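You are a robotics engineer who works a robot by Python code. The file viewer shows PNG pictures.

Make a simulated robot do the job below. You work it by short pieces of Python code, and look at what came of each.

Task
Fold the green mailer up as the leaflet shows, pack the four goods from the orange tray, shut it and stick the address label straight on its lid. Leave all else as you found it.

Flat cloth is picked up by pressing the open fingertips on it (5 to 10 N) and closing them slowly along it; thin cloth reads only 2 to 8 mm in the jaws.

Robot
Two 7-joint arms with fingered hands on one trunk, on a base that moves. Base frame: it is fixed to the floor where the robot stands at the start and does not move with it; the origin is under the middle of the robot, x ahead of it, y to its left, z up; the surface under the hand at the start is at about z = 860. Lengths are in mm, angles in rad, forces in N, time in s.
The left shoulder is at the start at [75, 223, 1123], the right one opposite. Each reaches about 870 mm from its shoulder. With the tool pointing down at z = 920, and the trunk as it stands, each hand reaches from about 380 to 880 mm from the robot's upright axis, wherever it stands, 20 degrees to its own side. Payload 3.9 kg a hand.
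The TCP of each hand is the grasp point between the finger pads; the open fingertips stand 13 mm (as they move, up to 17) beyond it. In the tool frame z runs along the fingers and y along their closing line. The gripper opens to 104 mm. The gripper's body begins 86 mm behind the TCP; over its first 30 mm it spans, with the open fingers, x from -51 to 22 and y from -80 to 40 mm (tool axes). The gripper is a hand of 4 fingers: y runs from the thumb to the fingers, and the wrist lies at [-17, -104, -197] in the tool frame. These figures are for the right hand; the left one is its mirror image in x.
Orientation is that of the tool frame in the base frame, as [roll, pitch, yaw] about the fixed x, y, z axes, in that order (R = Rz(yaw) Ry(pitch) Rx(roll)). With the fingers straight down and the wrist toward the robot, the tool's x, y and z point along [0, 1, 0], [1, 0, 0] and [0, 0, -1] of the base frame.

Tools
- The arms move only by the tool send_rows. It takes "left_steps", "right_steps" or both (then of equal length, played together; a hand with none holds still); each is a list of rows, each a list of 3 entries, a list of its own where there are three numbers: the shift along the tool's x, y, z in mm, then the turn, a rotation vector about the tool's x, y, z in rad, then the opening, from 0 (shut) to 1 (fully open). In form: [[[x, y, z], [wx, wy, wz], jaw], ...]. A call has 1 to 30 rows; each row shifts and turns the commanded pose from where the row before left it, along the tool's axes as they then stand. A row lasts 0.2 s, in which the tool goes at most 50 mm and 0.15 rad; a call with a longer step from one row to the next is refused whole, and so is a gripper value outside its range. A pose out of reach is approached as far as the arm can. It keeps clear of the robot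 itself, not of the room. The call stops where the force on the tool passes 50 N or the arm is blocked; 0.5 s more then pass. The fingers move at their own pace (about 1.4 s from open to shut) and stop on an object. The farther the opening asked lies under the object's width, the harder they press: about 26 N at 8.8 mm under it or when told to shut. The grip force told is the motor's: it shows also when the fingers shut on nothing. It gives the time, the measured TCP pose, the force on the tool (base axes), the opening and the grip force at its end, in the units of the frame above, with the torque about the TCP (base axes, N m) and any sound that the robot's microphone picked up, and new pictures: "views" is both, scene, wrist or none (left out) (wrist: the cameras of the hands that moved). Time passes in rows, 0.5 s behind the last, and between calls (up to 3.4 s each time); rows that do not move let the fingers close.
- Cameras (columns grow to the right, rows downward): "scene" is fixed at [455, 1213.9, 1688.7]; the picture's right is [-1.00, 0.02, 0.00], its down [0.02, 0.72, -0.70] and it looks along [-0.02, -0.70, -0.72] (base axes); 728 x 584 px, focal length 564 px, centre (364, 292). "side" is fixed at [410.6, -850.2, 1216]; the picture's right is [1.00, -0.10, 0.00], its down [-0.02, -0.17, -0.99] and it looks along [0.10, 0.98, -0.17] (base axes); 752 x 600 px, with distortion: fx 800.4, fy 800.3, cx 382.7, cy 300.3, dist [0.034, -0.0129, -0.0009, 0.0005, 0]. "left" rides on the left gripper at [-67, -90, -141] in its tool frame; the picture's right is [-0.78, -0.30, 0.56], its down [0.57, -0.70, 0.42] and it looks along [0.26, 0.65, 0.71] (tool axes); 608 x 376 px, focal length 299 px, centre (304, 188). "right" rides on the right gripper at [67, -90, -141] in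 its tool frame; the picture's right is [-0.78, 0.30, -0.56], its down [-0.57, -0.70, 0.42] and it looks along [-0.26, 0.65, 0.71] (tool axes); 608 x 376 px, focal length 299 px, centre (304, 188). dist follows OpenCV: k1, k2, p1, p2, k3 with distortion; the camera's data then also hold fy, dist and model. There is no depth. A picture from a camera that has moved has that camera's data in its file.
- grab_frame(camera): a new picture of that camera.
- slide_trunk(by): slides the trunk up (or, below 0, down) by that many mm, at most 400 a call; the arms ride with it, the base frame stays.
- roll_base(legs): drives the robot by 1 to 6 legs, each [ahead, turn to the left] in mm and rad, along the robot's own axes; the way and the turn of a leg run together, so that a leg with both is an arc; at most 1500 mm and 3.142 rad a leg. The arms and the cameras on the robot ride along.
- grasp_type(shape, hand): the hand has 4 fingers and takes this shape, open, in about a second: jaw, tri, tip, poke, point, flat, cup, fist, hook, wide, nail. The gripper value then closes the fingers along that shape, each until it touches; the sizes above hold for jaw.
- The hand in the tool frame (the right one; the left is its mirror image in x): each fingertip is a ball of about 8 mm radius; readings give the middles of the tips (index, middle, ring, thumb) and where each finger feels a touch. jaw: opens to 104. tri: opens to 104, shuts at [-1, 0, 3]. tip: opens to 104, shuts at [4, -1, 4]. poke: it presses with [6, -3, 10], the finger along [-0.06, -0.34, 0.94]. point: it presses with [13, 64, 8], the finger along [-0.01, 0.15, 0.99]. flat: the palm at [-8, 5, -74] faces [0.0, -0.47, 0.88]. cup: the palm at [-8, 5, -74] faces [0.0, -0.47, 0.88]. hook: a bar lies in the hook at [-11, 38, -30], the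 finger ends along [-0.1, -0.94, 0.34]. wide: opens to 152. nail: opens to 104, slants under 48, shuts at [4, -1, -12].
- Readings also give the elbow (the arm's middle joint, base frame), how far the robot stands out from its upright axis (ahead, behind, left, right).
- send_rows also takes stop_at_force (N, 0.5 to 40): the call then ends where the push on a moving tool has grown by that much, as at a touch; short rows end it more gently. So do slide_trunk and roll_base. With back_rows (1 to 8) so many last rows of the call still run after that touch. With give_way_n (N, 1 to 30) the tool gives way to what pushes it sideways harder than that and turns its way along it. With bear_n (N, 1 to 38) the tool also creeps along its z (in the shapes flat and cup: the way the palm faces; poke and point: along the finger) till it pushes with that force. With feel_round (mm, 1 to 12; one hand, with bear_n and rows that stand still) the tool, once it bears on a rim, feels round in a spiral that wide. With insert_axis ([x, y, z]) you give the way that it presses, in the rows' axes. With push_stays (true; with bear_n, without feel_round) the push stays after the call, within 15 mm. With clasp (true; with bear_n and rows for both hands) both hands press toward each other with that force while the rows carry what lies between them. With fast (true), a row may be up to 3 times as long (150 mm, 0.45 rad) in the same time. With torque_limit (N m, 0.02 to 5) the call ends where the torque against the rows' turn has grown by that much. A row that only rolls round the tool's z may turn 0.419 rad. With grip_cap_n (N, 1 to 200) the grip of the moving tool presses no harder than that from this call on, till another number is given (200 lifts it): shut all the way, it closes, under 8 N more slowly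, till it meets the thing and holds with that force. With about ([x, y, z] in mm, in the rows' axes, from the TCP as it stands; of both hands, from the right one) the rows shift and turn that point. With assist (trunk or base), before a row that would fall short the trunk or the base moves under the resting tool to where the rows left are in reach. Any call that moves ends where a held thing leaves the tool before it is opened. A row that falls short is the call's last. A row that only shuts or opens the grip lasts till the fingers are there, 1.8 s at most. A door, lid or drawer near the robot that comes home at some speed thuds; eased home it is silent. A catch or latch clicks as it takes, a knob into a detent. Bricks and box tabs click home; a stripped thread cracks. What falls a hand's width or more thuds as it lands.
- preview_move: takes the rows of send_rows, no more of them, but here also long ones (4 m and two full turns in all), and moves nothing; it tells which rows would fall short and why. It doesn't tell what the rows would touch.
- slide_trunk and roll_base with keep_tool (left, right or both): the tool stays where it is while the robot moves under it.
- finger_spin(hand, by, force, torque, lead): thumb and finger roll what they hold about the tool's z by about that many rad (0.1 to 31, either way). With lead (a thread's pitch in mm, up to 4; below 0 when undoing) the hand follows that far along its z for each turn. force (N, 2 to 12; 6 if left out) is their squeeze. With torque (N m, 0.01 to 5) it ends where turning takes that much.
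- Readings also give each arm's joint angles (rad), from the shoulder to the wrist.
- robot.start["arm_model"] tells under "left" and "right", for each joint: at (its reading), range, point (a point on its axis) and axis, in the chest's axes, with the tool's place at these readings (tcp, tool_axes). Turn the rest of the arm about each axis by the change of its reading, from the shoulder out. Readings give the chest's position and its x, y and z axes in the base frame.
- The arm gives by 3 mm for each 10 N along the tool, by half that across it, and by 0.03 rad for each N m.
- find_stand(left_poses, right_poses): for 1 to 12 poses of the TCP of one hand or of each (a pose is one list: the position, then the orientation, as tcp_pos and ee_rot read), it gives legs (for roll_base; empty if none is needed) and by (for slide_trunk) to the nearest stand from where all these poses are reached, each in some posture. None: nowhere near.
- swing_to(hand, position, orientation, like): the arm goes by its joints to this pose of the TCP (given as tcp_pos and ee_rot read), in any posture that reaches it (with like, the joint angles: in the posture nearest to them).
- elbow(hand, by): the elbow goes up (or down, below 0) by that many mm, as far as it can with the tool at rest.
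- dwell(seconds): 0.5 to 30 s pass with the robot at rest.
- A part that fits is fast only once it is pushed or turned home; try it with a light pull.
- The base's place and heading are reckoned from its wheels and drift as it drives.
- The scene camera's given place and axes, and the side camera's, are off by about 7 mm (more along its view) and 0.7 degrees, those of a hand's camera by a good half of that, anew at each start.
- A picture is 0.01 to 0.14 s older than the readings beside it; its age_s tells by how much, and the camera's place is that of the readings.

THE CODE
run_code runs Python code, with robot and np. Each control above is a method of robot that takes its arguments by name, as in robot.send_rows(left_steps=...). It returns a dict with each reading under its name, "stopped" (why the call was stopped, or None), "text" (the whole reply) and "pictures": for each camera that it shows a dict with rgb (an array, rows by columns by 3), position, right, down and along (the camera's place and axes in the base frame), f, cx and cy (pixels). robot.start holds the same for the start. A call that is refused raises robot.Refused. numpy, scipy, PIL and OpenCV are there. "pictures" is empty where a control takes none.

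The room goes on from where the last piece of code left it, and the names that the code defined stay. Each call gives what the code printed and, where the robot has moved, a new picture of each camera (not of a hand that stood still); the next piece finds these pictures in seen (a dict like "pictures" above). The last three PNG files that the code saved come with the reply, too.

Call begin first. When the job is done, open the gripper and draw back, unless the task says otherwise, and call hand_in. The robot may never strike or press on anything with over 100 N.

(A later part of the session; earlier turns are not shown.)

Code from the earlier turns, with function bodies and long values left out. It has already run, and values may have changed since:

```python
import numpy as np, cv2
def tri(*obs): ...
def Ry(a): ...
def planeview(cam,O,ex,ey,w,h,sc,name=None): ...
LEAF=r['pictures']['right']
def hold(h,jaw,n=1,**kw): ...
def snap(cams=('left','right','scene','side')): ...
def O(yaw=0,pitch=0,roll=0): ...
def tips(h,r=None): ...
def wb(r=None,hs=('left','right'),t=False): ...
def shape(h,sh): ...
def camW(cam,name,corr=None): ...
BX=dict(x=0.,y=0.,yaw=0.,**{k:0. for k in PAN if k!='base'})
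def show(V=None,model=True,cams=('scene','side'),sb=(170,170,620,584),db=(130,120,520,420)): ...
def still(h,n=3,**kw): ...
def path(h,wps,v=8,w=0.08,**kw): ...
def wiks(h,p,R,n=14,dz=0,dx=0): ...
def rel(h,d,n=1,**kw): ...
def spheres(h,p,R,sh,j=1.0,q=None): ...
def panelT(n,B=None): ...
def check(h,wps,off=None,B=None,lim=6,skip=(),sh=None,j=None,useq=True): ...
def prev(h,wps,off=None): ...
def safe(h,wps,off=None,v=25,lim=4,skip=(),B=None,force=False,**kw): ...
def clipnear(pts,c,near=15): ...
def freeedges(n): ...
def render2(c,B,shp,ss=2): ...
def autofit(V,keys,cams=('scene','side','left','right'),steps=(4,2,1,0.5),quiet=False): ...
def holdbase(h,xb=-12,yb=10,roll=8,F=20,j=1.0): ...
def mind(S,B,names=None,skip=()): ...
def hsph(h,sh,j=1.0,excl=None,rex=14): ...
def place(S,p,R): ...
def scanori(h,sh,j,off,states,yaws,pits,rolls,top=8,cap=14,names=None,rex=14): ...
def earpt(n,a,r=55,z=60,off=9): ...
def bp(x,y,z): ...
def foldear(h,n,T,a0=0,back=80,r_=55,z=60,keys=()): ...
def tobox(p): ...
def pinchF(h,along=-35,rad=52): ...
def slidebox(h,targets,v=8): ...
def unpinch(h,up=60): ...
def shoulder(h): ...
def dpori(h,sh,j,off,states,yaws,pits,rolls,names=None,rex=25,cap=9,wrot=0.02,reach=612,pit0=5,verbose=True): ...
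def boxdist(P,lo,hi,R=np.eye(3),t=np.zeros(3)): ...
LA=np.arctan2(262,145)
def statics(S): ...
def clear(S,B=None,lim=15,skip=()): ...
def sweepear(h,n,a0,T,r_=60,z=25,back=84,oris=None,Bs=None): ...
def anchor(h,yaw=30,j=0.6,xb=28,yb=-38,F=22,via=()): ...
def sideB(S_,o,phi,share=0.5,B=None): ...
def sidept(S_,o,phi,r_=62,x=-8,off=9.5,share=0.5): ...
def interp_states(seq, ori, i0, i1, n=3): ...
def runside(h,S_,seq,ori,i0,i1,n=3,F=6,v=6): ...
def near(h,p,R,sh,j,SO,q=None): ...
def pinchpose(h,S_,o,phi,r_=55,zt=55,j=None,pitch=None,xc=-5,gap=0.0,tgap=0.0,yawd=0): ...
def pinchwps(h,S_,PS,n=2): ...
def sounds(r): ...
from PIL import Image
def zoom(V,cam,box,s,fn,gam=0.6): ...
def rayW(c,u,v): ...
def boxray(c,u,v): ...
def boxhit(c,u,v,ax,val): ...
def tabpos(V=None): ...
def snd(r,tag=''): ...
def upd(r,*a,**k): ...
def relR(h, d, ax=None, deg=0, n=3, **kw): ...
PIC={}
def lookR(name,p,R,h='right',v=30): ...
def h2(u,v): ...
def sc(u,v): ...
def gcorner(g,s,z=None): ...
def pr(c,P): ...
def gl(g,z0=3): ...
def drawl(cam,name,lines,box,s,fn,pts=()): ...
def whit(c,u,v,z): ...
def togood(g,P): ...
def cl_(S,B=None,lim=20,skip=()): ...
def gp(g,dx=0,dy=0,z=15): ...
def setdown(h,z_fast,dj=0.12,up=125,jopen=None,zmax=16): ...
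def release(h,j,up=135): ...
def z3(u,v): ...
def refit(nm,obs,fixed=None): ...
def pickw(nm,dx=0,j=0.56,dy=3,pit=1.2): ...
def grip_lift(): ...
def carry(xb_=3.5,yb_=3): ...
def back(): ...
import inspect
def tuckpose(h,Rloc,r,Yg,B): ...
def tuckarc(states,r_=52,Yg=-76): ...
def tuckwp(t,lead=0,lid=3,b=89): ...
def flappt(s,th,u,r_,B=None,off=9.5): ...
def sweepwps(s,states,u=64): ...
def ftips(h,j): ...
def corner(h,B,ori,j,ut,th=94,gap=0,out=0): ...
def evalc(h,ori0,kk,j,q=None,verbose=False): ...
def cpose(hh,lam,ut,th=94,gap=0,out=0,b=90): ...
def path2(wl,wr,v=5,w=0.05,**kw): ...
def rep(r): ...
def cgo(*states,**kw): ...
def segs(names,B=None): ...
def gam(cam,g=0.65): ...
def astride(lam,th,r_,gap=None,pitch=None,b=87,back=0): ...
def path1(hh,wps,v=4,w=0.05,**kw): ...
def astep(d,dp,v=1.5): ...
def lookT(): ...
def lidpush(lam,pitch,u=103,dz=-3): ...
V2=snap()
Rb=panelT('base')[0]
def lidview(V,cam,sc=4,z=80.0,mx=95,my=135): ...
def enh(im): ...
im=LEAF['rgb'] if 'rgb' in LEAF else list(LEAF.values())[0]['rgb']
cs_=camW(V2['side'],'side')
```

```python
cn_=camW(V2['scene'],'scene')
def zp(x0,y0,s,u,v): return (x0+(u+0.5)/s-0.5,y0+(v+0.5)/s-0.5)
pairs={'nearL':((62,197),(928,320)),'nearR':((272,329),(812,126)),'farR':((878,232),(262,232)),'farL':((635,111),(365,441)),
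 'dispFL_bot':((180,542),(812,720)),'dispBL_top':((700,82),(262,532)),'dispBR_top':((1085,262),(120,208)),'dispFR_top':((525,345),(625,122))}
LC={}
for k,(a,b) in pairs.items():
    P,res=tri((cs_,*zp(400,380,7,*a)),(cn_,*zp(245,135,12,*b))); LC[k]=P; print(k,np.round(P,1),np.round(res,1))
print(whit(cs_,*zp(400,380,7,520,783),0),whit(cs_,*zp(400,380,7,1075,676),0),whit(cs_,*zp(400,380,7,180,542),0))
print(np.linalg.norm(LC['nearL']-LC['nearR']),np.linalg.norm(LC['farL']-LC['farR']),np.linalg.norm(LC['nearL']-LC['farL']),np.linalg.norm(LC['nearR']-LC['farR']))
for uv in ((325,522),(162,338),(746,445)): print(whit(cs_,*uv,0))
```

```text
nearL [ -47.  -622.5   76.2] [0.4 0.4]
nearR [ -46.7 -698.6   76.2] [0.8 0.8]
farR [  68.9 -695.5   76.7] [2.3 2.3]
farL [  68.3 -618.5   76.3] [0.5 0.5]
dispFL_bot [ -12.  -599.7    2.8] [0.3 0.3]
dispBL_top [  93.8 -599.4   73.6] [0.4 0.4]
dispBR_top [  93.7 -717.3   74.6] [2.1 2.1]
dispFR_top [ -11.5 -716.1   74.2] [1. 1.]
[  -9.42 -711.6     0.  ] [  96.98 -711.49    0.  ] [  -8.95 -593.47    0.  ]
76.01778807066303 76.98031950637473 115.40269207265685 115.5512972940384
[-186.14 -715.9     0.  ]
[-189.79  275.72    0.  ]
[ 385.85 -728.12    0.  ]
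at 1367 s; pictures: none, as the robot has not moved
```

```python
src=(np.array([(393,548),(516,634),(456,713),(325,628)],float)+0.5)/2-0.5
sc=4; dst=np.array([(20,20),(20+241,20),(20+241,20+158),(20,20+158)],float)*sc
H=cv2.getPerspectiveTransform(src.astype(np.float32),dst.astype(np.float32))
im=cv2.warpPerspective(LEAF['rgb'],H,(281*sc,198*sc),flags=cv2.INTER_CUBIC)
Image.fromarray((255*(im/255.)**0.6).astype(np.uint8)).save('a.png')
g=im[...,0].astype(float)
row=g[99*sc-40:99*sc+40].mean(0); col=g[:,160*sc-40:160*sc+40].mean(1)
def cross(a):
    m=(np.percentile(a,15)+np.percentile(a,90))/2; i=np.where(np.diff((a>m).astype(int))!=0)[0]; return np.round((i+0.5)/sc-20,1)
print('across',cross(row),'down',cross(col))
def statics(S):
    P=S[:,:3]
    return {'leaflet':(boxdist(P,[0,-690,-8],[305,-258,4],Ry(-LA),np.array([197.,0,0]))-S[:,3]).min(),
            'tray':(boxdist(P,[-125,-570,0],[190,-298,16])-S[:,3]).min(),
            'disp':(boxdist(P,[-16,-718,0],[97,-596,75])-S[:,3]).min(),
            'tedge':(boxdist(P,[-192,-725,-40],[390,275,0])-S[:,3]).min(),
            'wall':(415-P[:,0]-S[:,3]).min()}
for dz in (0,-100,-160):
  for yaw,pit in ((1.7,70),(-8,70),(1.7,62)):
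    R=O(yaw,pit,0); out=[]
    for p in (np.array([-35,-660,76.]),np.array([-50,55,120.])):
        sol=wiks('right',p,R,dz=dz)
        out.append(sol[:2] if isinstance(sol,list) else sol)
    print(dz,yaw,pit,out, {k:round(v) for k,v in statics(spheres('right',np.array([-35,-660,76.]),R,'jaw',0.25)).items() if v<30})
```

```text
across [ -2.6  99.1 177.1 240.1] down [ -0.1  21.6 140.1 161.1]
0 1.7 70 [[(np.float64(0.8586505538587375), array([-0.02,  1.08, -0.51,  0.89,  0.88,  1.11,  0.46]), array([  90.28, -472.34, -148.27])), (np.float64(0.8429553768206992), array([ 0.02,  1.16, -0.69,  0.93,  1.07,  1.16,  0.4 ]), array([  97.69, -481.22, -131.05]))], [(np.float64(0.7148788825447219), array([ 0.24,  0.31, -1.13,  1.59, -1.61, -1.2 ,  1.88]), array([ 156.56, -283.13, -271.7 ])), (np.float64(0.5519424695848886), array([-0.02,  0.15, -0.87,  1.59, -1.95, -0.93,  1.94]), array([  84.15, -244.06, -289.45]))]] {'disp': 13, 'tedge': 12}
0 -8 70 [[(np.float64(0.9918924144089378), array([-0.13,  1.18, -0.5 ,  1.18,  1.24,  1.02,  0.12]), array([  67.92, -486.  , -123.98])), (np.float64(0.9782923756787341), array([-0.12,  0.69,  0.2 ,  1.01,  0.22,  0.81,  0.54]), array([  64.39, -412.74, -220.12]))], [(np.float64(0.5015454696714363), array([ 0.1 ,  0.1 , -0.98,  1.49, -1.81, -1.2 ,  1.82]), array([ 114.77, -226.57, -287.26])), (np.float64(0.4902796455047278), array([ 0.41,  0.25, -1.29,  1.49, -1.43, -1.52,  1.81]), array([ 199.87, -259.16, -259.63]))]] {'disp': 13, 'tedge': 12}
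0 1.7 62 [[(np.float64(0.9628893691536671), array([-0.01,  1.33, -0.78,  1.11,  1.19,  1.04,  0.35]), array([  88.78, -499.02,  -89.82])), (np.float64(0.9597619139535148), array([-0.15,  1.02, -0.19,  0.99,  0.55,  0.88,  0.59]), array([  62.77, -467.71, -156.82]))], [(np.float64(0.7119700695716076), array([ 0.36,  0.38, -1.25,  1.69, -1.32, -1.3 ,  1.75]), array([ 187.56, -296.07, -257.32])), (np.float64(0.5983383473083035), array([ 0.04,  0.2 , -0.96,  1.67, -1.64, -0.97,  1.72]), array([  99.98, -255.51, -287.26]))]] {'disp': 10}
-100 1.7 70 [[(np.float64(0.9620185939914588), array([-0.19,  0.83,  0.3 ,  1.14,  0.03,  0.8 ,  0.87]), array([  47.59, -442.99, -188.83])), (np.float64(0.9551686714780319), array([ 0.06,  0.55,  0.78,  1.  , -0.8 ,  1.  ,  1.23]), array([ 109.26, -392.6 , -233.  ]))], [(np.float64(0.6640174573597744), array([ 0.35,  0.35, -1.14,  1.85, -1.4 , -1.24,  1.59]), array([ 188.74, -290.45, -258.33])), (np.float64(0.5135979107790806), array([ 0.  ,  0.11, -0.88,  1.83, -1.73, -0.86,  1.59]), array([  89.69, -232.78, -289.73]))]] {'disp': 13, 'tedge': 12}
-100 -8 70 [[(np.float64(0.8223715649443865), array([-0.02,  0.42,  0.96,  1.53,  1.96, -0.74, -1.47]), array([  81.38, -363.65, -254.13])), (np.float64(0.7779841085337096), array([ 0.1 ,  0.38,  0.92,  1.17, -0.99,  0.85,  1.25]), array([ 117.71, -350.66, -256.98]))], [(np.float64(0.5405626632628364), array([ 0.43,  0.25, -1.19,  1.75, -1.37, -1.47,  1.53]), array([ 209.49, -259.3 , -254.93])), (np.float64(0.4343065092869801), array([ 0.07,  0.03, -0.93,  1.73, -1.75, -1.08,  1.53]), array([ 106.85, -208.33, -287.93]))]] {'disp': 13, 'tedge': 12}
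-100 1.7 62 [[(np.float64(0.8882402406266522), array([-0.26,  0.91,  0.29,  1.21, -0.02,  0.68,  0.98]), array([  31.39, -456.13, -169.73])), (np.float64(0.8829520764182802), array([-0.27,  0.92,  0.28,  1.22,  0.  ,  0.68,  0.97]), array([  30.48, -457.37, -167.83]))], [(np.float64(0.5865270173736139), array([ 0.39,  0.35, -1.15,  1.93, -1.2 , -1.29,  1.46]), array([ 198.53, -288.11, -254.55])), (np.float64(0.4323238454362414), array([-0.05,  0.03, -0.88,  1.89, -1.55, -0.83,  1.35]), array([  74.77, -209.36, -290.15]))]] {'disp': 10}
-160 1.7 70 [[(np.float64(0.9940959442636956), array([ 0.03,  0.59,  0.8 ,  1.14, -0.85,  0.91,  1.39]), array([  99.59, -402.15, -227.12])), (np.float64(0.9411325898156999), array([ 0.04,  0.54,  1.01,  1.49,  1.91, -0.93, -1.28]), array([  98.66, -393.2 , -234.03]))], [(np.float64(0.5578346243215886), array([ 0.28,  0.24, -1.01,  1.96, -1.38, -1.12,  1.38]), array([ 171.14, -262.  , -270.83])), (np.float64(0.5572134784286031), array([ 0.29,  0.24, -1.02,  1.96, -1.38, -1.13,  1.38]), array([ 173.09, -263.2 , -269.97]))]] {'disp': 13, 'tedge': 12}
-160 -8 70 [[(np.float64(1.0022747027338248), array([-0.15,  0.61,  0.6 ,  1.37, -0.47,  0.55,  1.15]), array([  50.69, -403.46, -227.13])), (np.float64(0.9147094090666597), array([-0.04,  0.51,  0.75,  1.33, -0.79,  0.65,  1.32]), array([  78.71, -383.06, -242.48]))], [(np.float64(0.5801402542170856), array([ 0.41,  0.18, -1.09,  1.85, -1.38, -1.38,  1.35]), array([ 202.97, -239.68, -260.15])), (np.float64(0.3833136216280151), array([ 0.66,  0.31, -1.26,  1.87, -1.17, -1.62,  1.43]), array([ 266.26, -263.48, -217.04]))]] {'disp': 13, 'tedge': 12}
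-160 1.7 62 [[(np.float64(0.9521044406750723), array([ 0.02,  0.58,  0.97,  1.56,  1.74, -0.91, -1.1 ]), array([  91.25, -402.14, -228.03])), (np.float64(0.8983546391513896), array([-0.25,  0.88,  0.46,  1.28, -0.32,  0.65,  1.25]), array([  31.74, -454.89, -171.51]))], [(np.float64(0.501597614599568), array([ 0.28,  0.18, -1.  ,  2.01, -1.22, -1.16,  1.2 ]), array([ 168.25, -244.49, -273.75])), (np.float64(0.4991596631672402), array([ 0.18,  0.1 , -0.96,  2.  , -1.29, -1.06,  1.15]), array([ 139.96, -224.86, -282.53]))]] {'disp': 10}
at 1367 s; pictures: a.png
```

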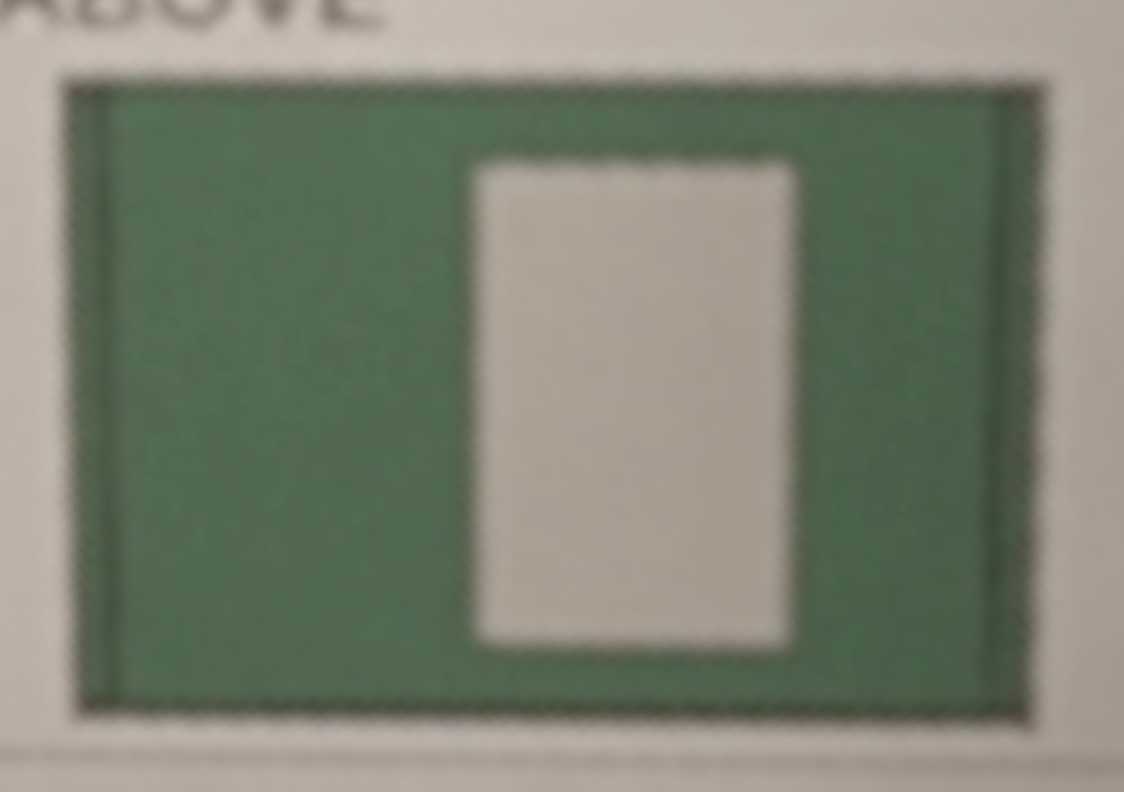

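```python
h='right'
r=rel(h,[20,-60,30],3)
r=shape(h,'tri'); r=hold(h,0.3,6); print(r['right_fingertips'],r['right_opening'])
RL=O(1.7,68,0)
wpsD=[(np.array([20,-200,215.]),O(10,30,10)),(np.array([-10,-400,200.]),O(4,55,3)),(np.array([-70,-600,160.]),RL),(np.array([-105,-660,125.]),RL)]
print(check(h,wpsD,lim=25)); 
for k in range(1,5): print(prev(h,wpsD[:k]))
```

```text
[[9.6, 23.4, 4.3], [-11.1, 24.0, 4.1], [-30.6, -6.8, -53.9], [0.6, -24.3, 2.9]] 32.1
check right: other arm 255, ik 0.000, margin 0.18, q_end [-0.48, 1.07, 0.02, 1.27, 0.66, 0.95, 0.52] {}
({}, 254.91687104464955, np.float64(3.1264493952347345e-05))
True
True
True
True
at 1372 s; pictures: scene, right, side
```

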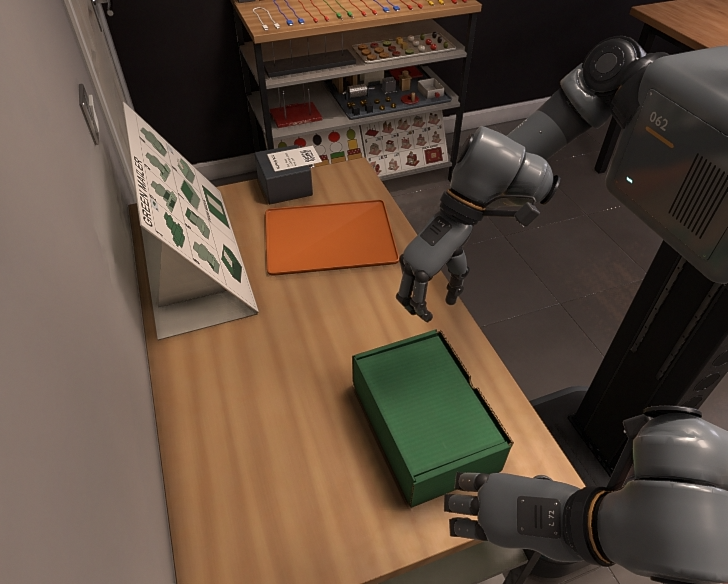

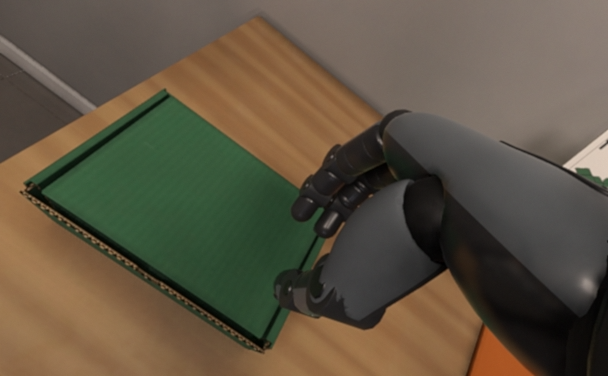

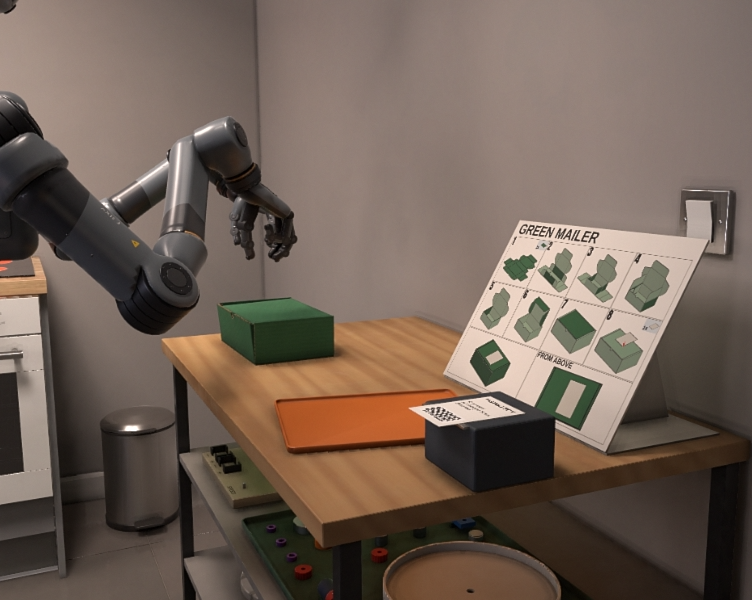

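```python
r=path(h,wpsD[:2],v=25,w=0.1); wb(r,[h])
r=path(h,wpsD[2:],v=25,w=0.1); r=still(h,2); wb(r,[h],t=True)
V=snap(); PIC['lab1']=V
LS=[(LC[a],LC[b]) for a,b in (('nearL','nearR'),('nearR','farR'),('farR','farL'),('farL','nearL'))]
drawl(V['right'],'right',LS,(0,0,608,376),2,'a.png')
```

```text
r: p=[-13.0, -401.5, 199.4] ypr=[3.5, 55.0, 3.4] F=[0.1, -0.9, -0.2] op=32.1 g=0.1 q=[-0.44, 0.67, 0.19, 2.18, 0.53, -0.13, 0.23]
 r: p=[-103.7, -659.2, 125.5] ypr=[2.1, 68.2, -0.5] F=[-0.4, -0.4, 0.8] op=32.1 g=0.0 q=[-0.48, 1.04, 0.04, 1.28, 0.62, 0.94, 0.53]
    tips [[-91.3, -649.2, 145.6], [-90.7, -669.9, 146.3], [-155.4, -691.3, 139.3], [-110.3, -659.5, 101.0]]
   | left_mean force: [-0.38, -0.04, 0.03]
   | right_mean force: [0.0, -0.5, 0.0]
at 1380 s; pictures: scene, right, side, a.png
```

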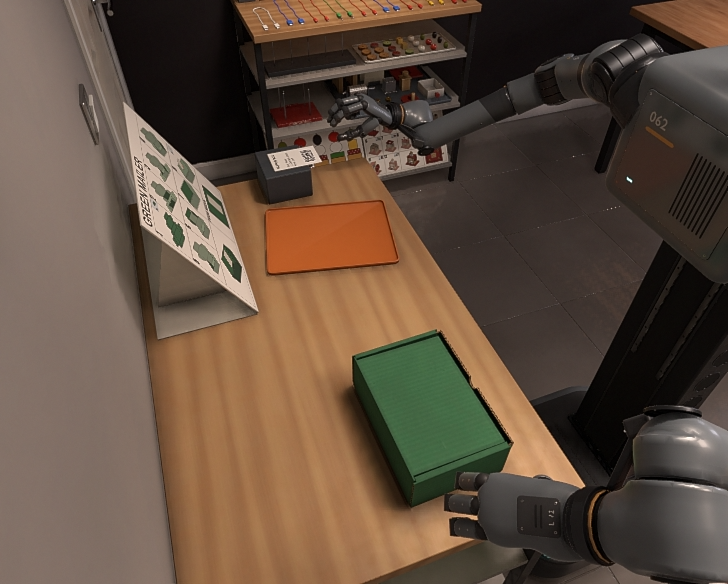

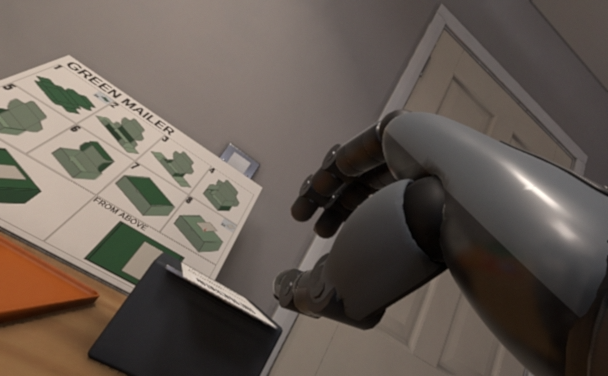

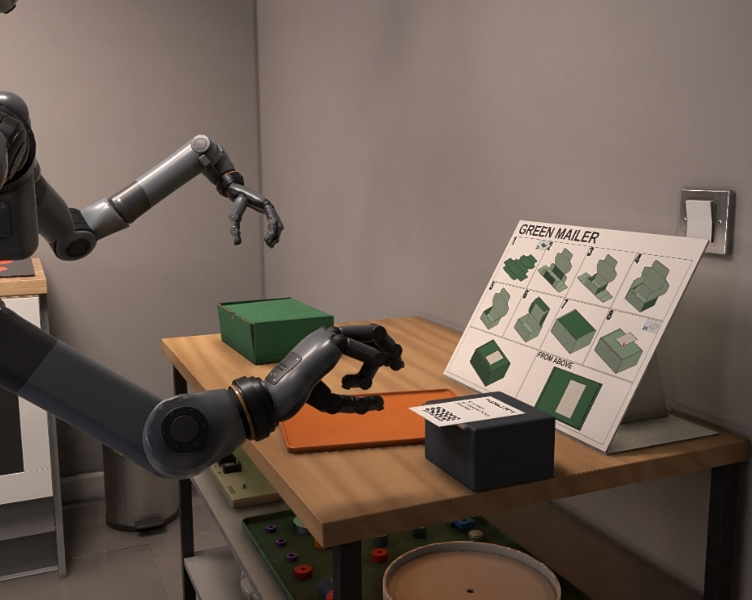

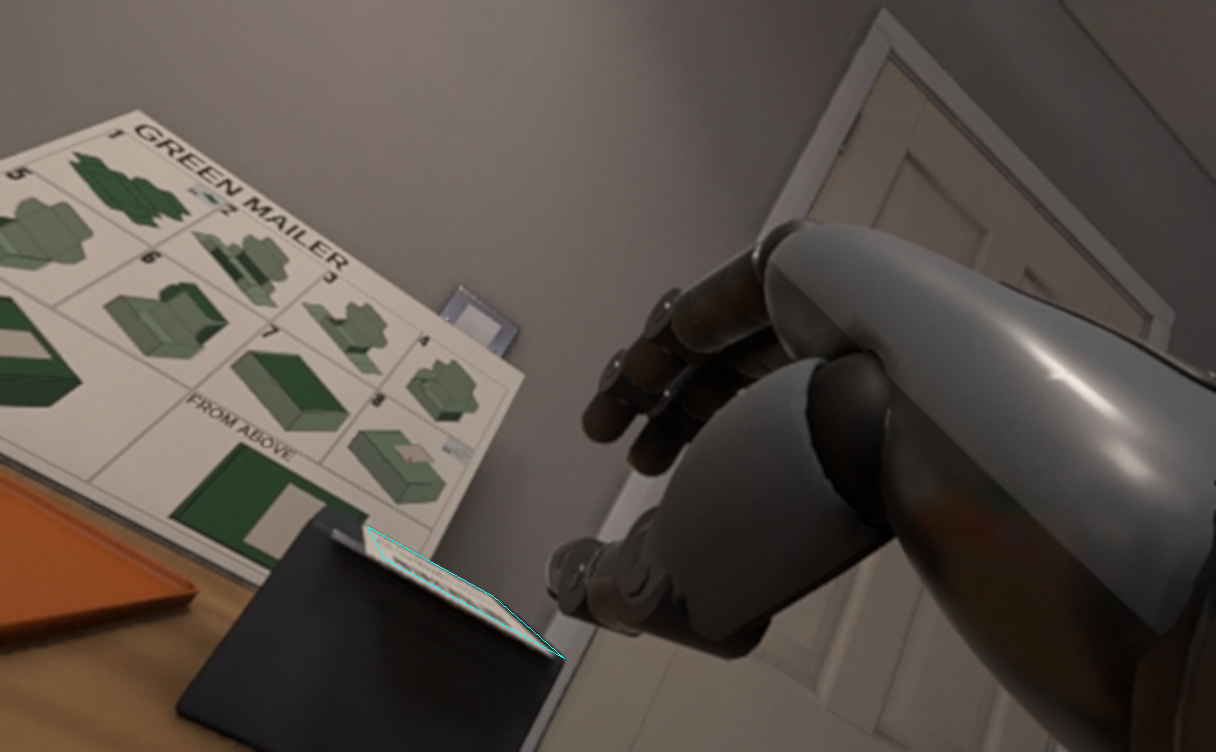

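```python
r=safe(h,[(np.array([-95,-658,85.]),RL),(np.array([-68,-657,76.]),RL)],v=10,lim=8); r=still(h,2); wb(r,[h],t=True)
V=snap(); PIC['lab2']=V
T=tips(h)
drawl(gam(V['right']),'right',LS,(130,130,430,376),4,'a.png',pts=T)
drawl(gam(V['side']),'side',LS,(340,365,540,475),6,'b.png',pts=T)
drawl(gam(V['scene']),'scene',LS,(255,120,375,195),9,'c.png',pts=T)
```

```text
check right: other arm 329, ik 0.000, margin 0.71, q_end [-0.22, 0.99, -0.16, 1.01, 0.59, 1.01, 0.53] {}
 r: p=[-66.6, -657.8, 75.3] ypr=[2.1, 68.2, -0.5] F=[-1.0, -0.4, -0.2] op=32.1 g=0.1 q=[-0.22, 0.98, -0.15, 1.01, 0.58, 1.01, 0.54]
    tips [[-54.2, -647.7, 95.4], [-53.6, -668.4, 96.1], [-118.2, -689.9, 89.1], [-73.2, -658.0, 50.8]]
   | left_mean force: [-0.4, -0.12, -0.14]
   | right_mean force: [-0.12, 0.15, 0.07]
at 1382 s; pictures: scene, right, side, a.png, b.png, c.png
```

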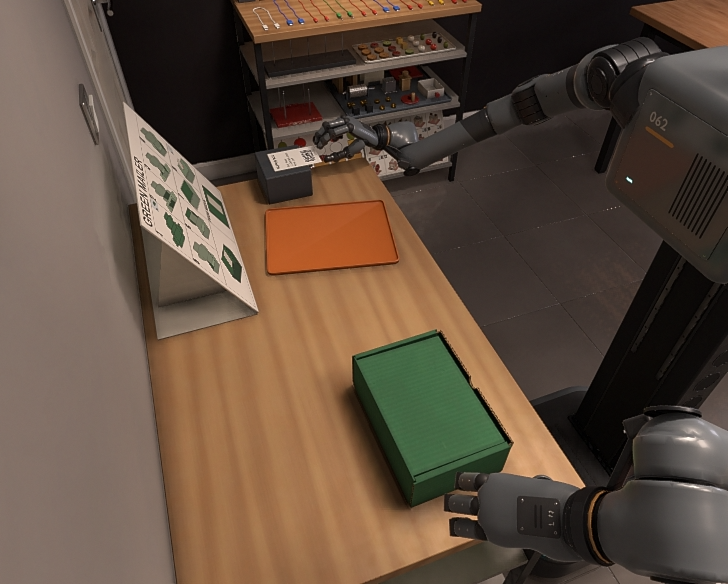

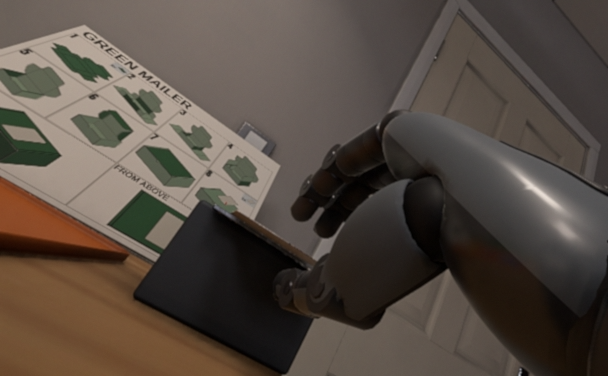

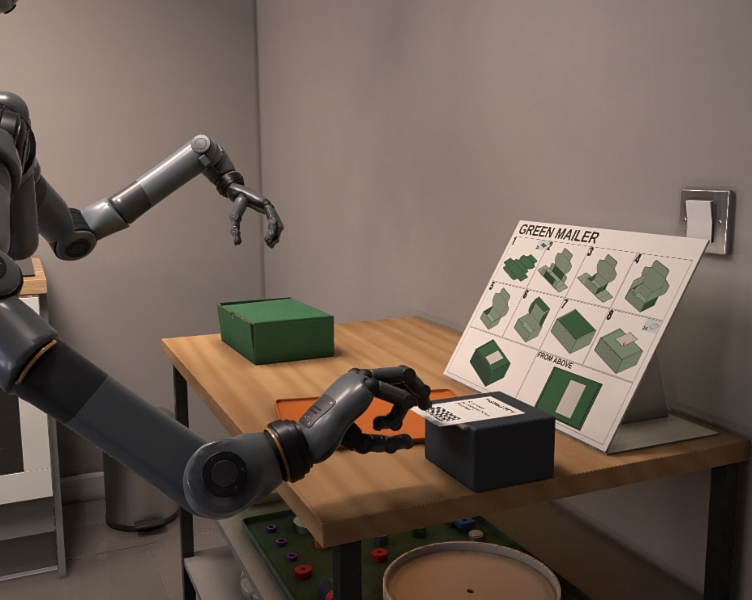

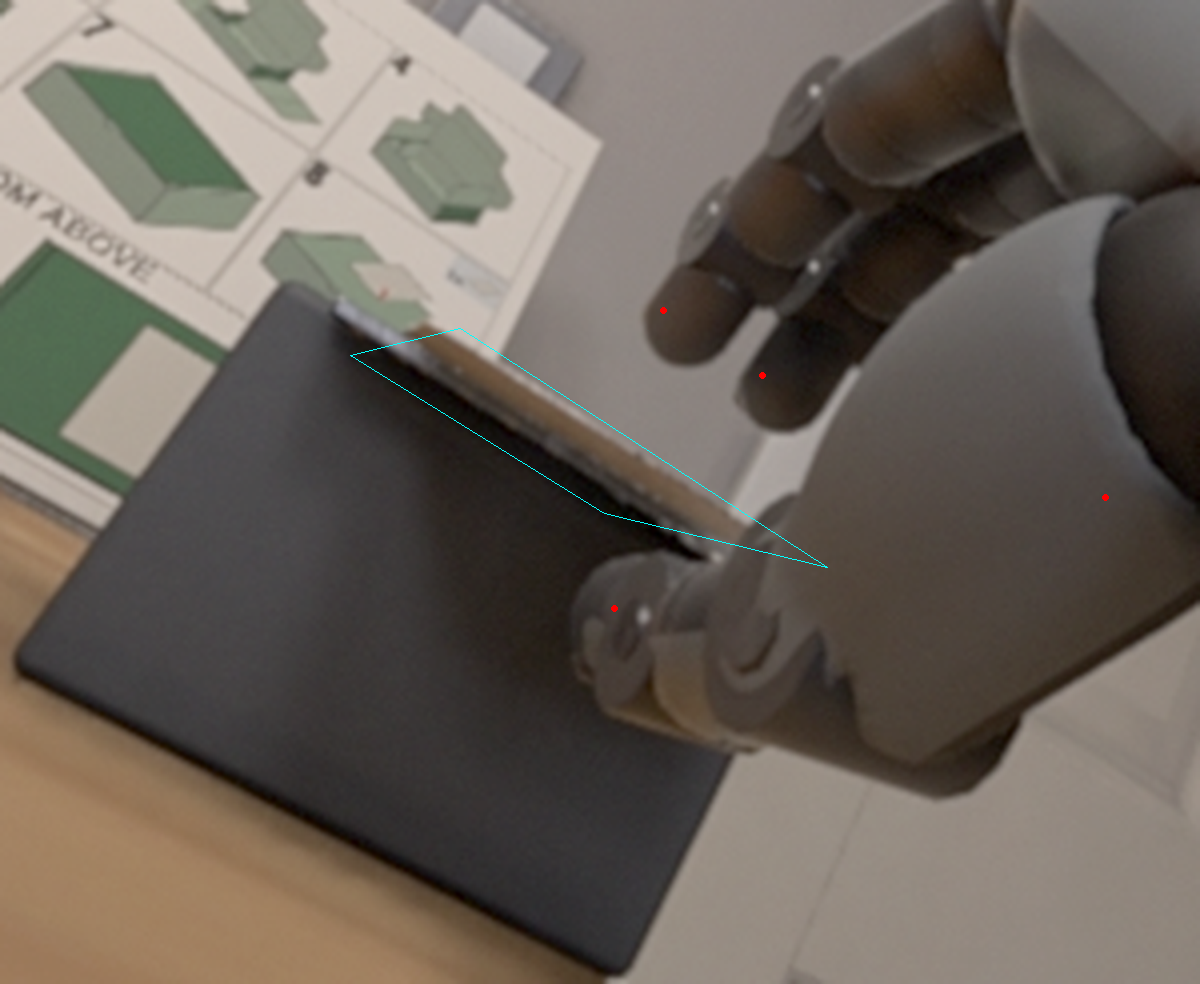

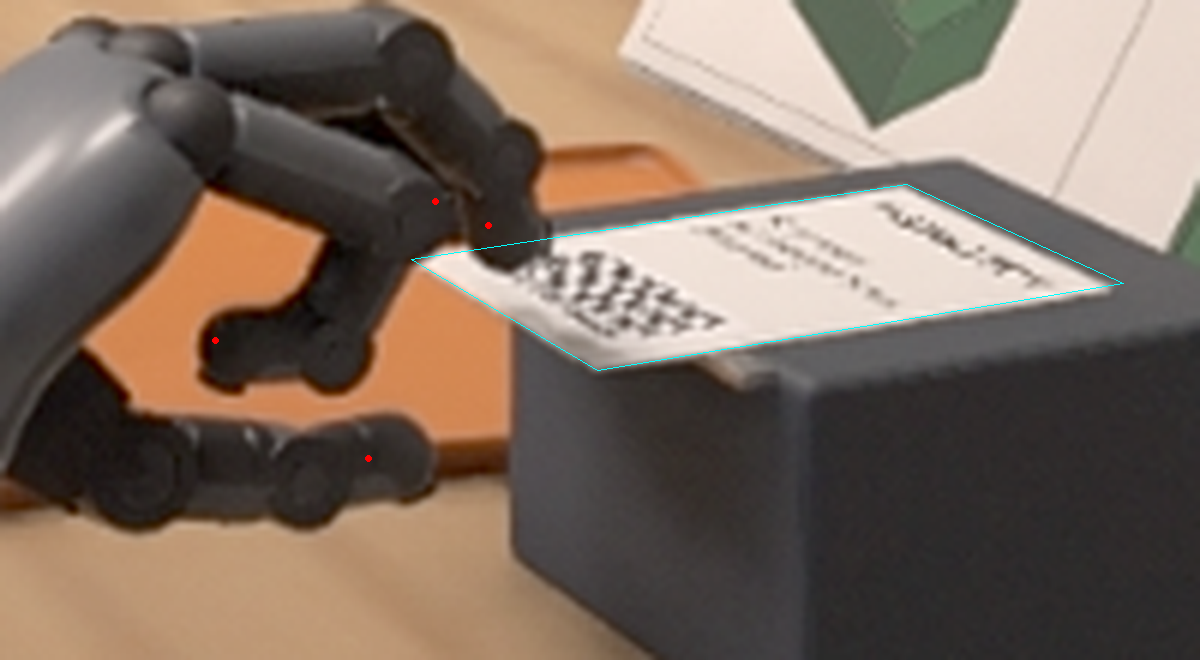

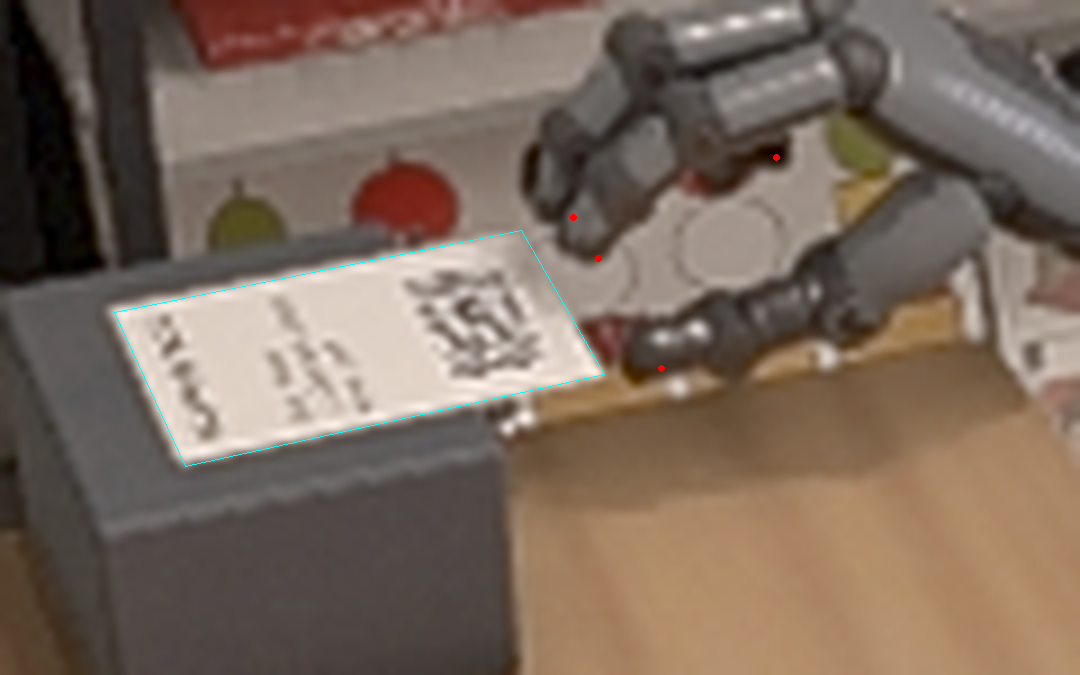

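```python
r=path(h,[(np.array([-55,-654.5,76.]),RL),(np.array([-37,-654,76.]),RL)],v=4,stop_at_force=5); r=still(h,2); wb(r,[h],t=True)
V=snap(); T=tips(h)
drawl(gam(V['right']),'right',[],(130,130,430,376),3,'a.png')
drawl(gam(V['side']),'side',[],(190,355,560,545),3.2,'b.png')
```

```text
r: p=[-39.6, -653.3, 76.7] ypr=[1.8, 67.6, -0.0] F=[0.4, 0.6, 0.4] op=32.1 g=0.1 q=[-0.14, 0.98, -0.18, 0.97, 0.57, 0.98, 0.54]
    tips [[-27.1, -643.3, 96.7], [-26.4, -664.0, 97.3], [-91.1, -685.5, 90.9], [-46.5, -653.5, 52.3]]
   | left_mean force: [-0.33, -0.21, -0.01]
   | right_mean force: [-0.24, 0.17, 0.12]
at 1385 s; pictures: scene, right, side, a.png, b.png
```

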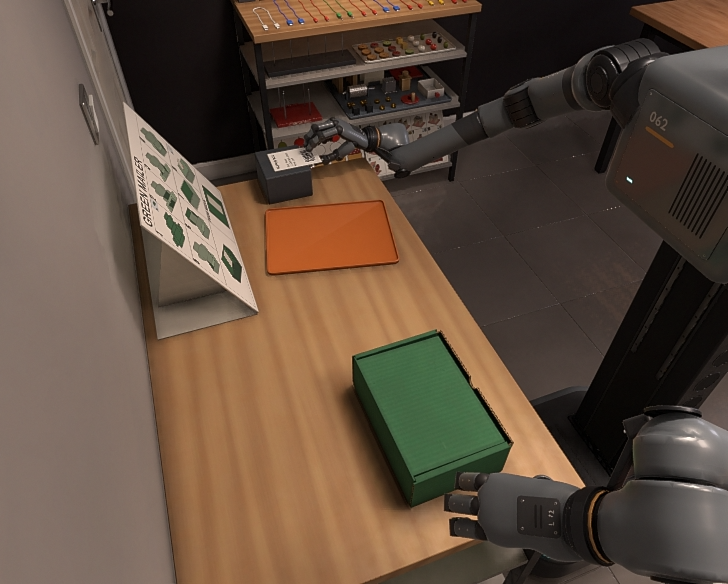

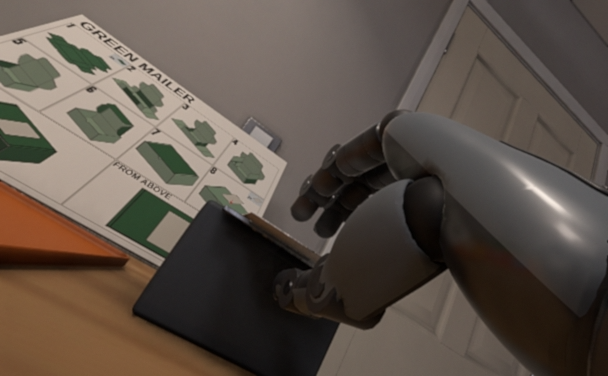

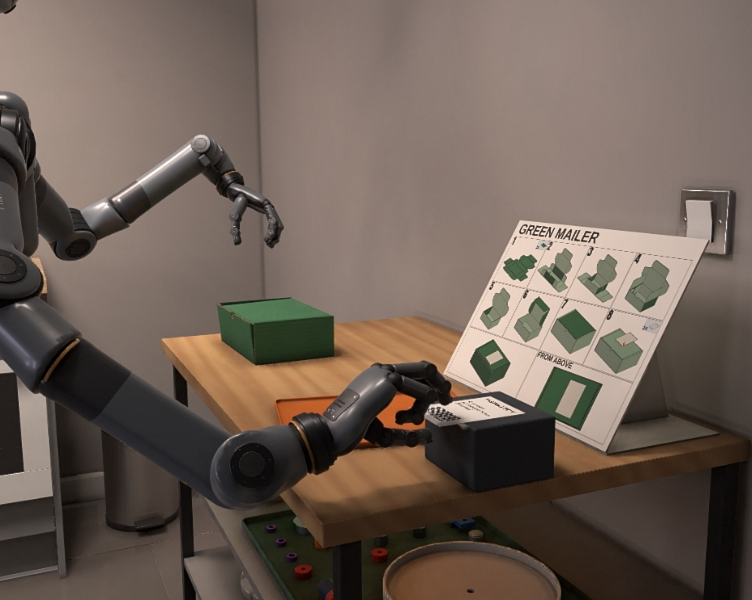

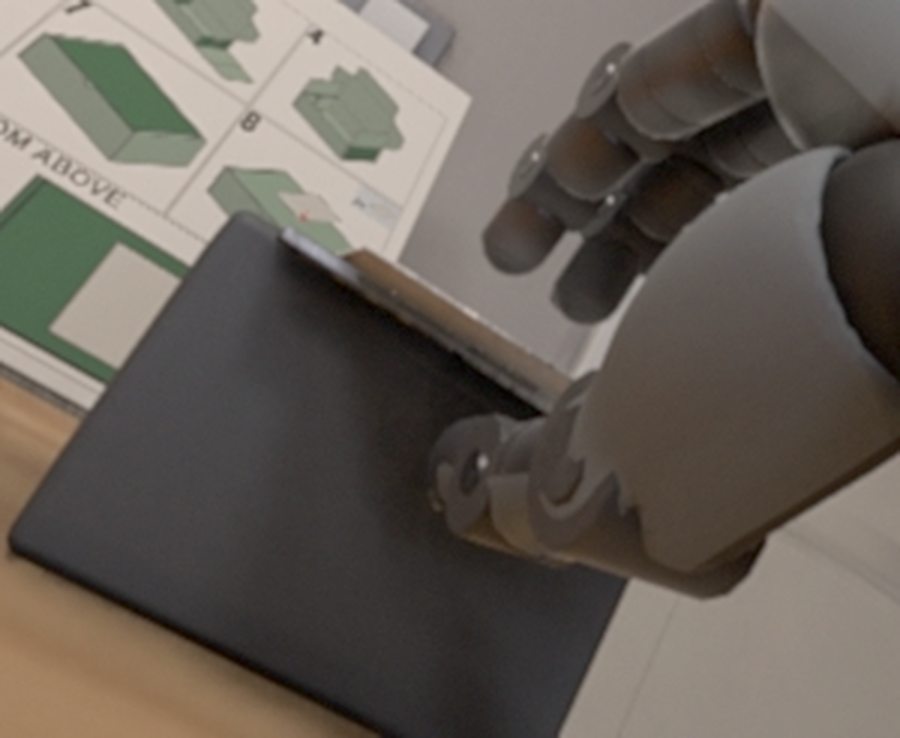

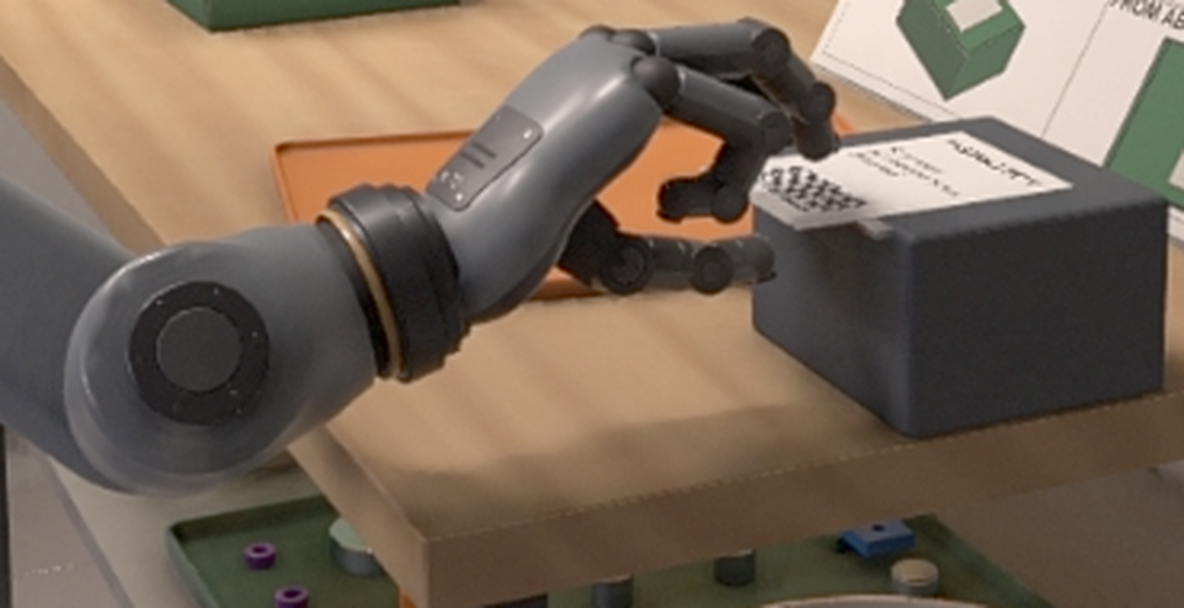

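```python
r=rel(h,[3,0,0],2)
r=hold(h,0.18,2,grip_cap_n=10); r=hold(h,0.08,3); wb(r,[h],t=True)
r=hold(h,0.0,1); r=still(h,3); wb(r,[h],t=True); print(r['right_fingertips'])
V=snap()
drawl(gam(V['right']),'right',[],(130,130,430,376),3,'a.png')
drawl(gam(V['side']),'side',[],(340,365,560,475),5.5,'b.png')
```

```text
r: p=[-35.5, -654.1, 76.9] ypr=[1.5, 67.7, -0.0] F=[-0.1, 0.3, -0.5] op=8.5 g=0.1 q=[-0.12, 0.97, -0.19, 0.96, 0.57, 0.98, 0.55]
    tips [[-28.1, -646.1, 86.3], [-27.3, -664.9, 86.7], [-87.1, -686.1, 91.1], [-37.2, -654.0, 63.8]]
   | left_mean force: [0.11, 0.04, -0.01]
   | right_mean force: [-0.1, -0.12, -0.1]
 r: p=[-35.5, -654.1, 77.0] ypr=[1.9, 67.9, 0.0] F=[0.2, -0.5, 0.9] op=0.0 g=10.1 q=[-0.12, 0.97, -0.19, 0.96, 0.57, 0.98, 0.54]
    tips [[-30.4, -646.1, 82.8], [-29.2, -664.9, 82.1], [-95.8, -685.2, 94.1], [-35.9, -654.7, 70.4]]
   | left_mean force: [0.27, -0.15, 0.05]
   | right_mean force: [0.21, -0.52, 0.26]
   | right_touch: [[7.1, 1.0, 4.9], [-11.5, 2.1, 6.8], -, [0.6, -1.6, -2.5]]
[[7.9, 7.4, 2.8], [-11.0, 7.0, 3.6], [-29.1, -7.2, -63.2], [-0.6, -6.3, 2.1]]
at 1390 s; pictures: scene, right, side, a.png, b.png
```

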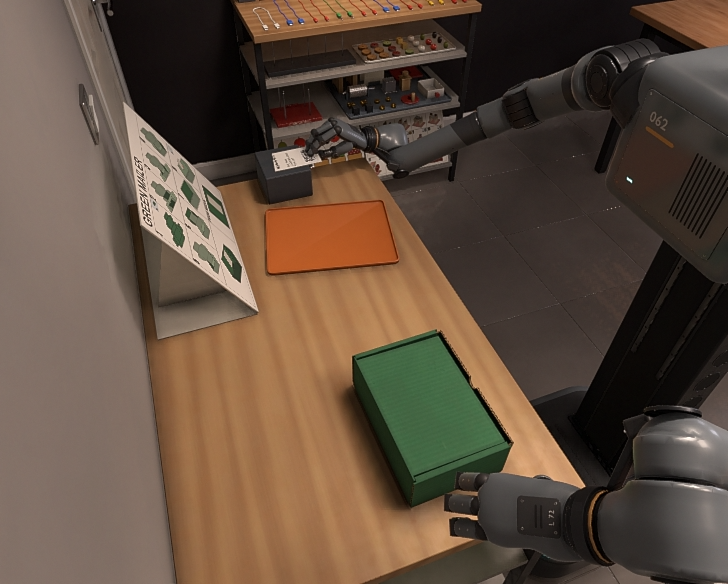

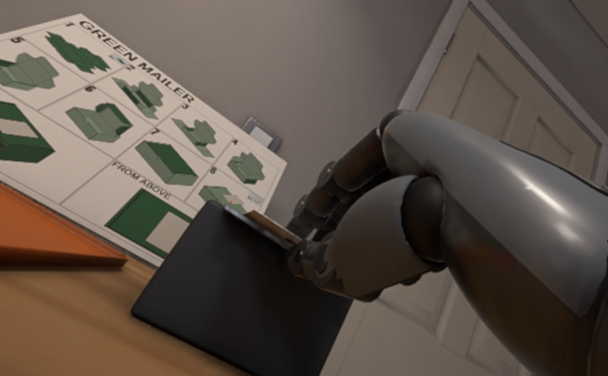

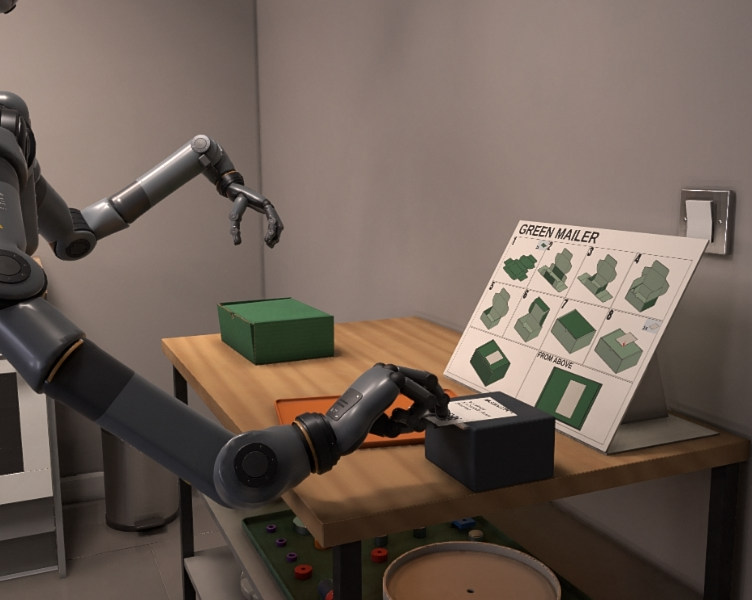

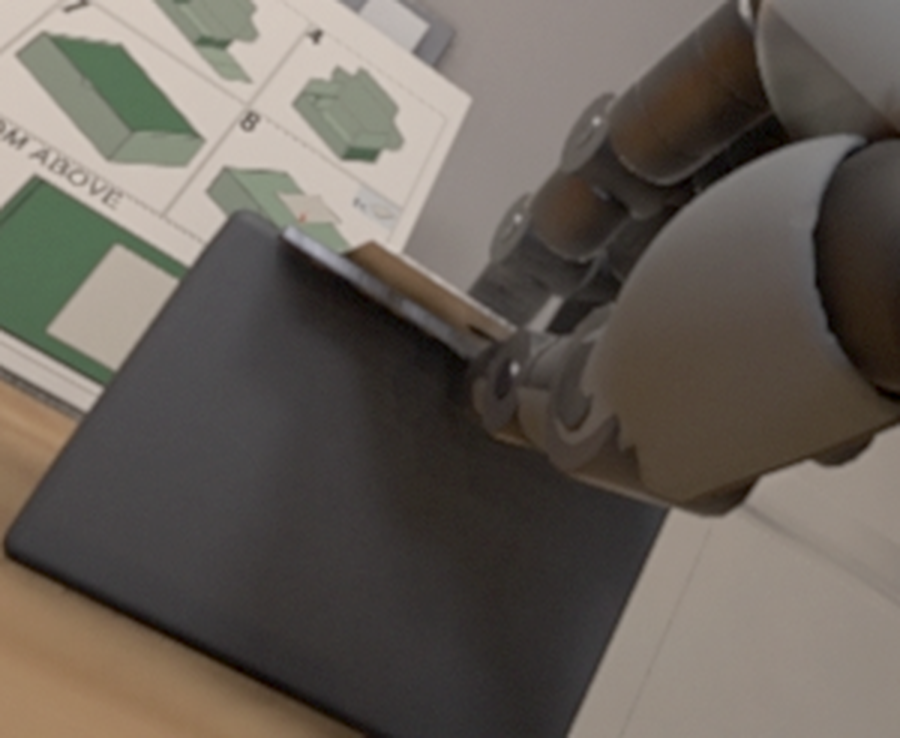

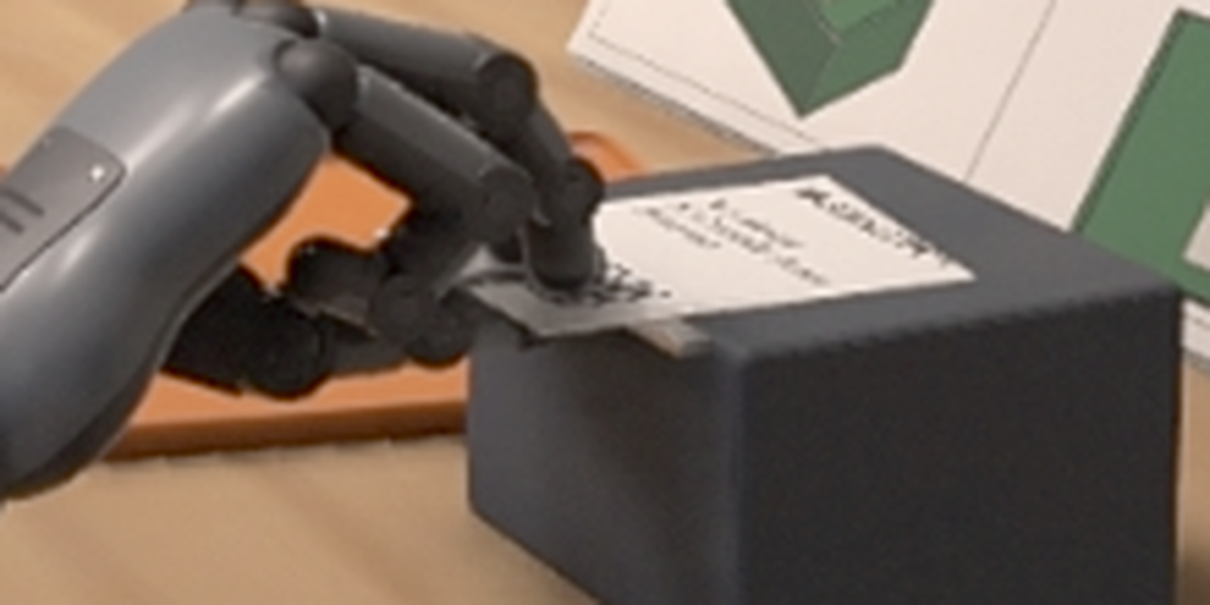

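```python
r=rel(h,[2,0,24],8); wb(r,[h])
V=snap(); a=drawl(gam(V['side']),'side',[],(340,335,560,455),5,None)
r=rel(h,[0,0,45],9); r=still(h,2); wb(r,[h])
V=snap(); PIC['lab3']=V; b=drawl(gam(V['side']),'side',[],(340,300,560,440),5,None)
Image.fromarray(np.vstack([np.array(a),np.array(b)])).save('b.png')
drawl(gam(V['right']),'right',[],(130,130,430,376),3,'a.png')
drawl(gam(V['scene']),'scene',[],(255,95,375,185),9,'c.png')
```

```text
r: p=[-34.2, -654.4, 101.7] ypr=[1.6, 67.8, -0.0] F=[-0.4, -0.2, 0.2] op=0.0 g=10.1 q=[-0.18, 1.02, -0.15, 1.07, 0.61, 0.92, 0.53]
   | right_touch: [[9.0, 0.8, 3.7], [-11.8, -0.4, 3.9], -, [-0.7, 0.2, 1.0]]
 r: p=[-32.5, -652.7, 146.6] ypr=[1.8, 67.7, 0.0] F=[-0.4, -0.7, -0.1] op=0.0 g=10.1 q=[-0.3, 1.08, -0.03, 1.24, 0.63, 0.81, 0.54]
   | left_mean force: [-0.07, -0.27, 0.35]
   | right_mean force: [-0.23, -0.01, 0.04]
   | right_touch: [[8.3, 1.3, 2.9], [-10.8, -0.3, 3.6], -, [-1.2, -0.5, 1.7]]
at 1395 s; pictures: scene, right, side, b.png, a.png, c.png
```

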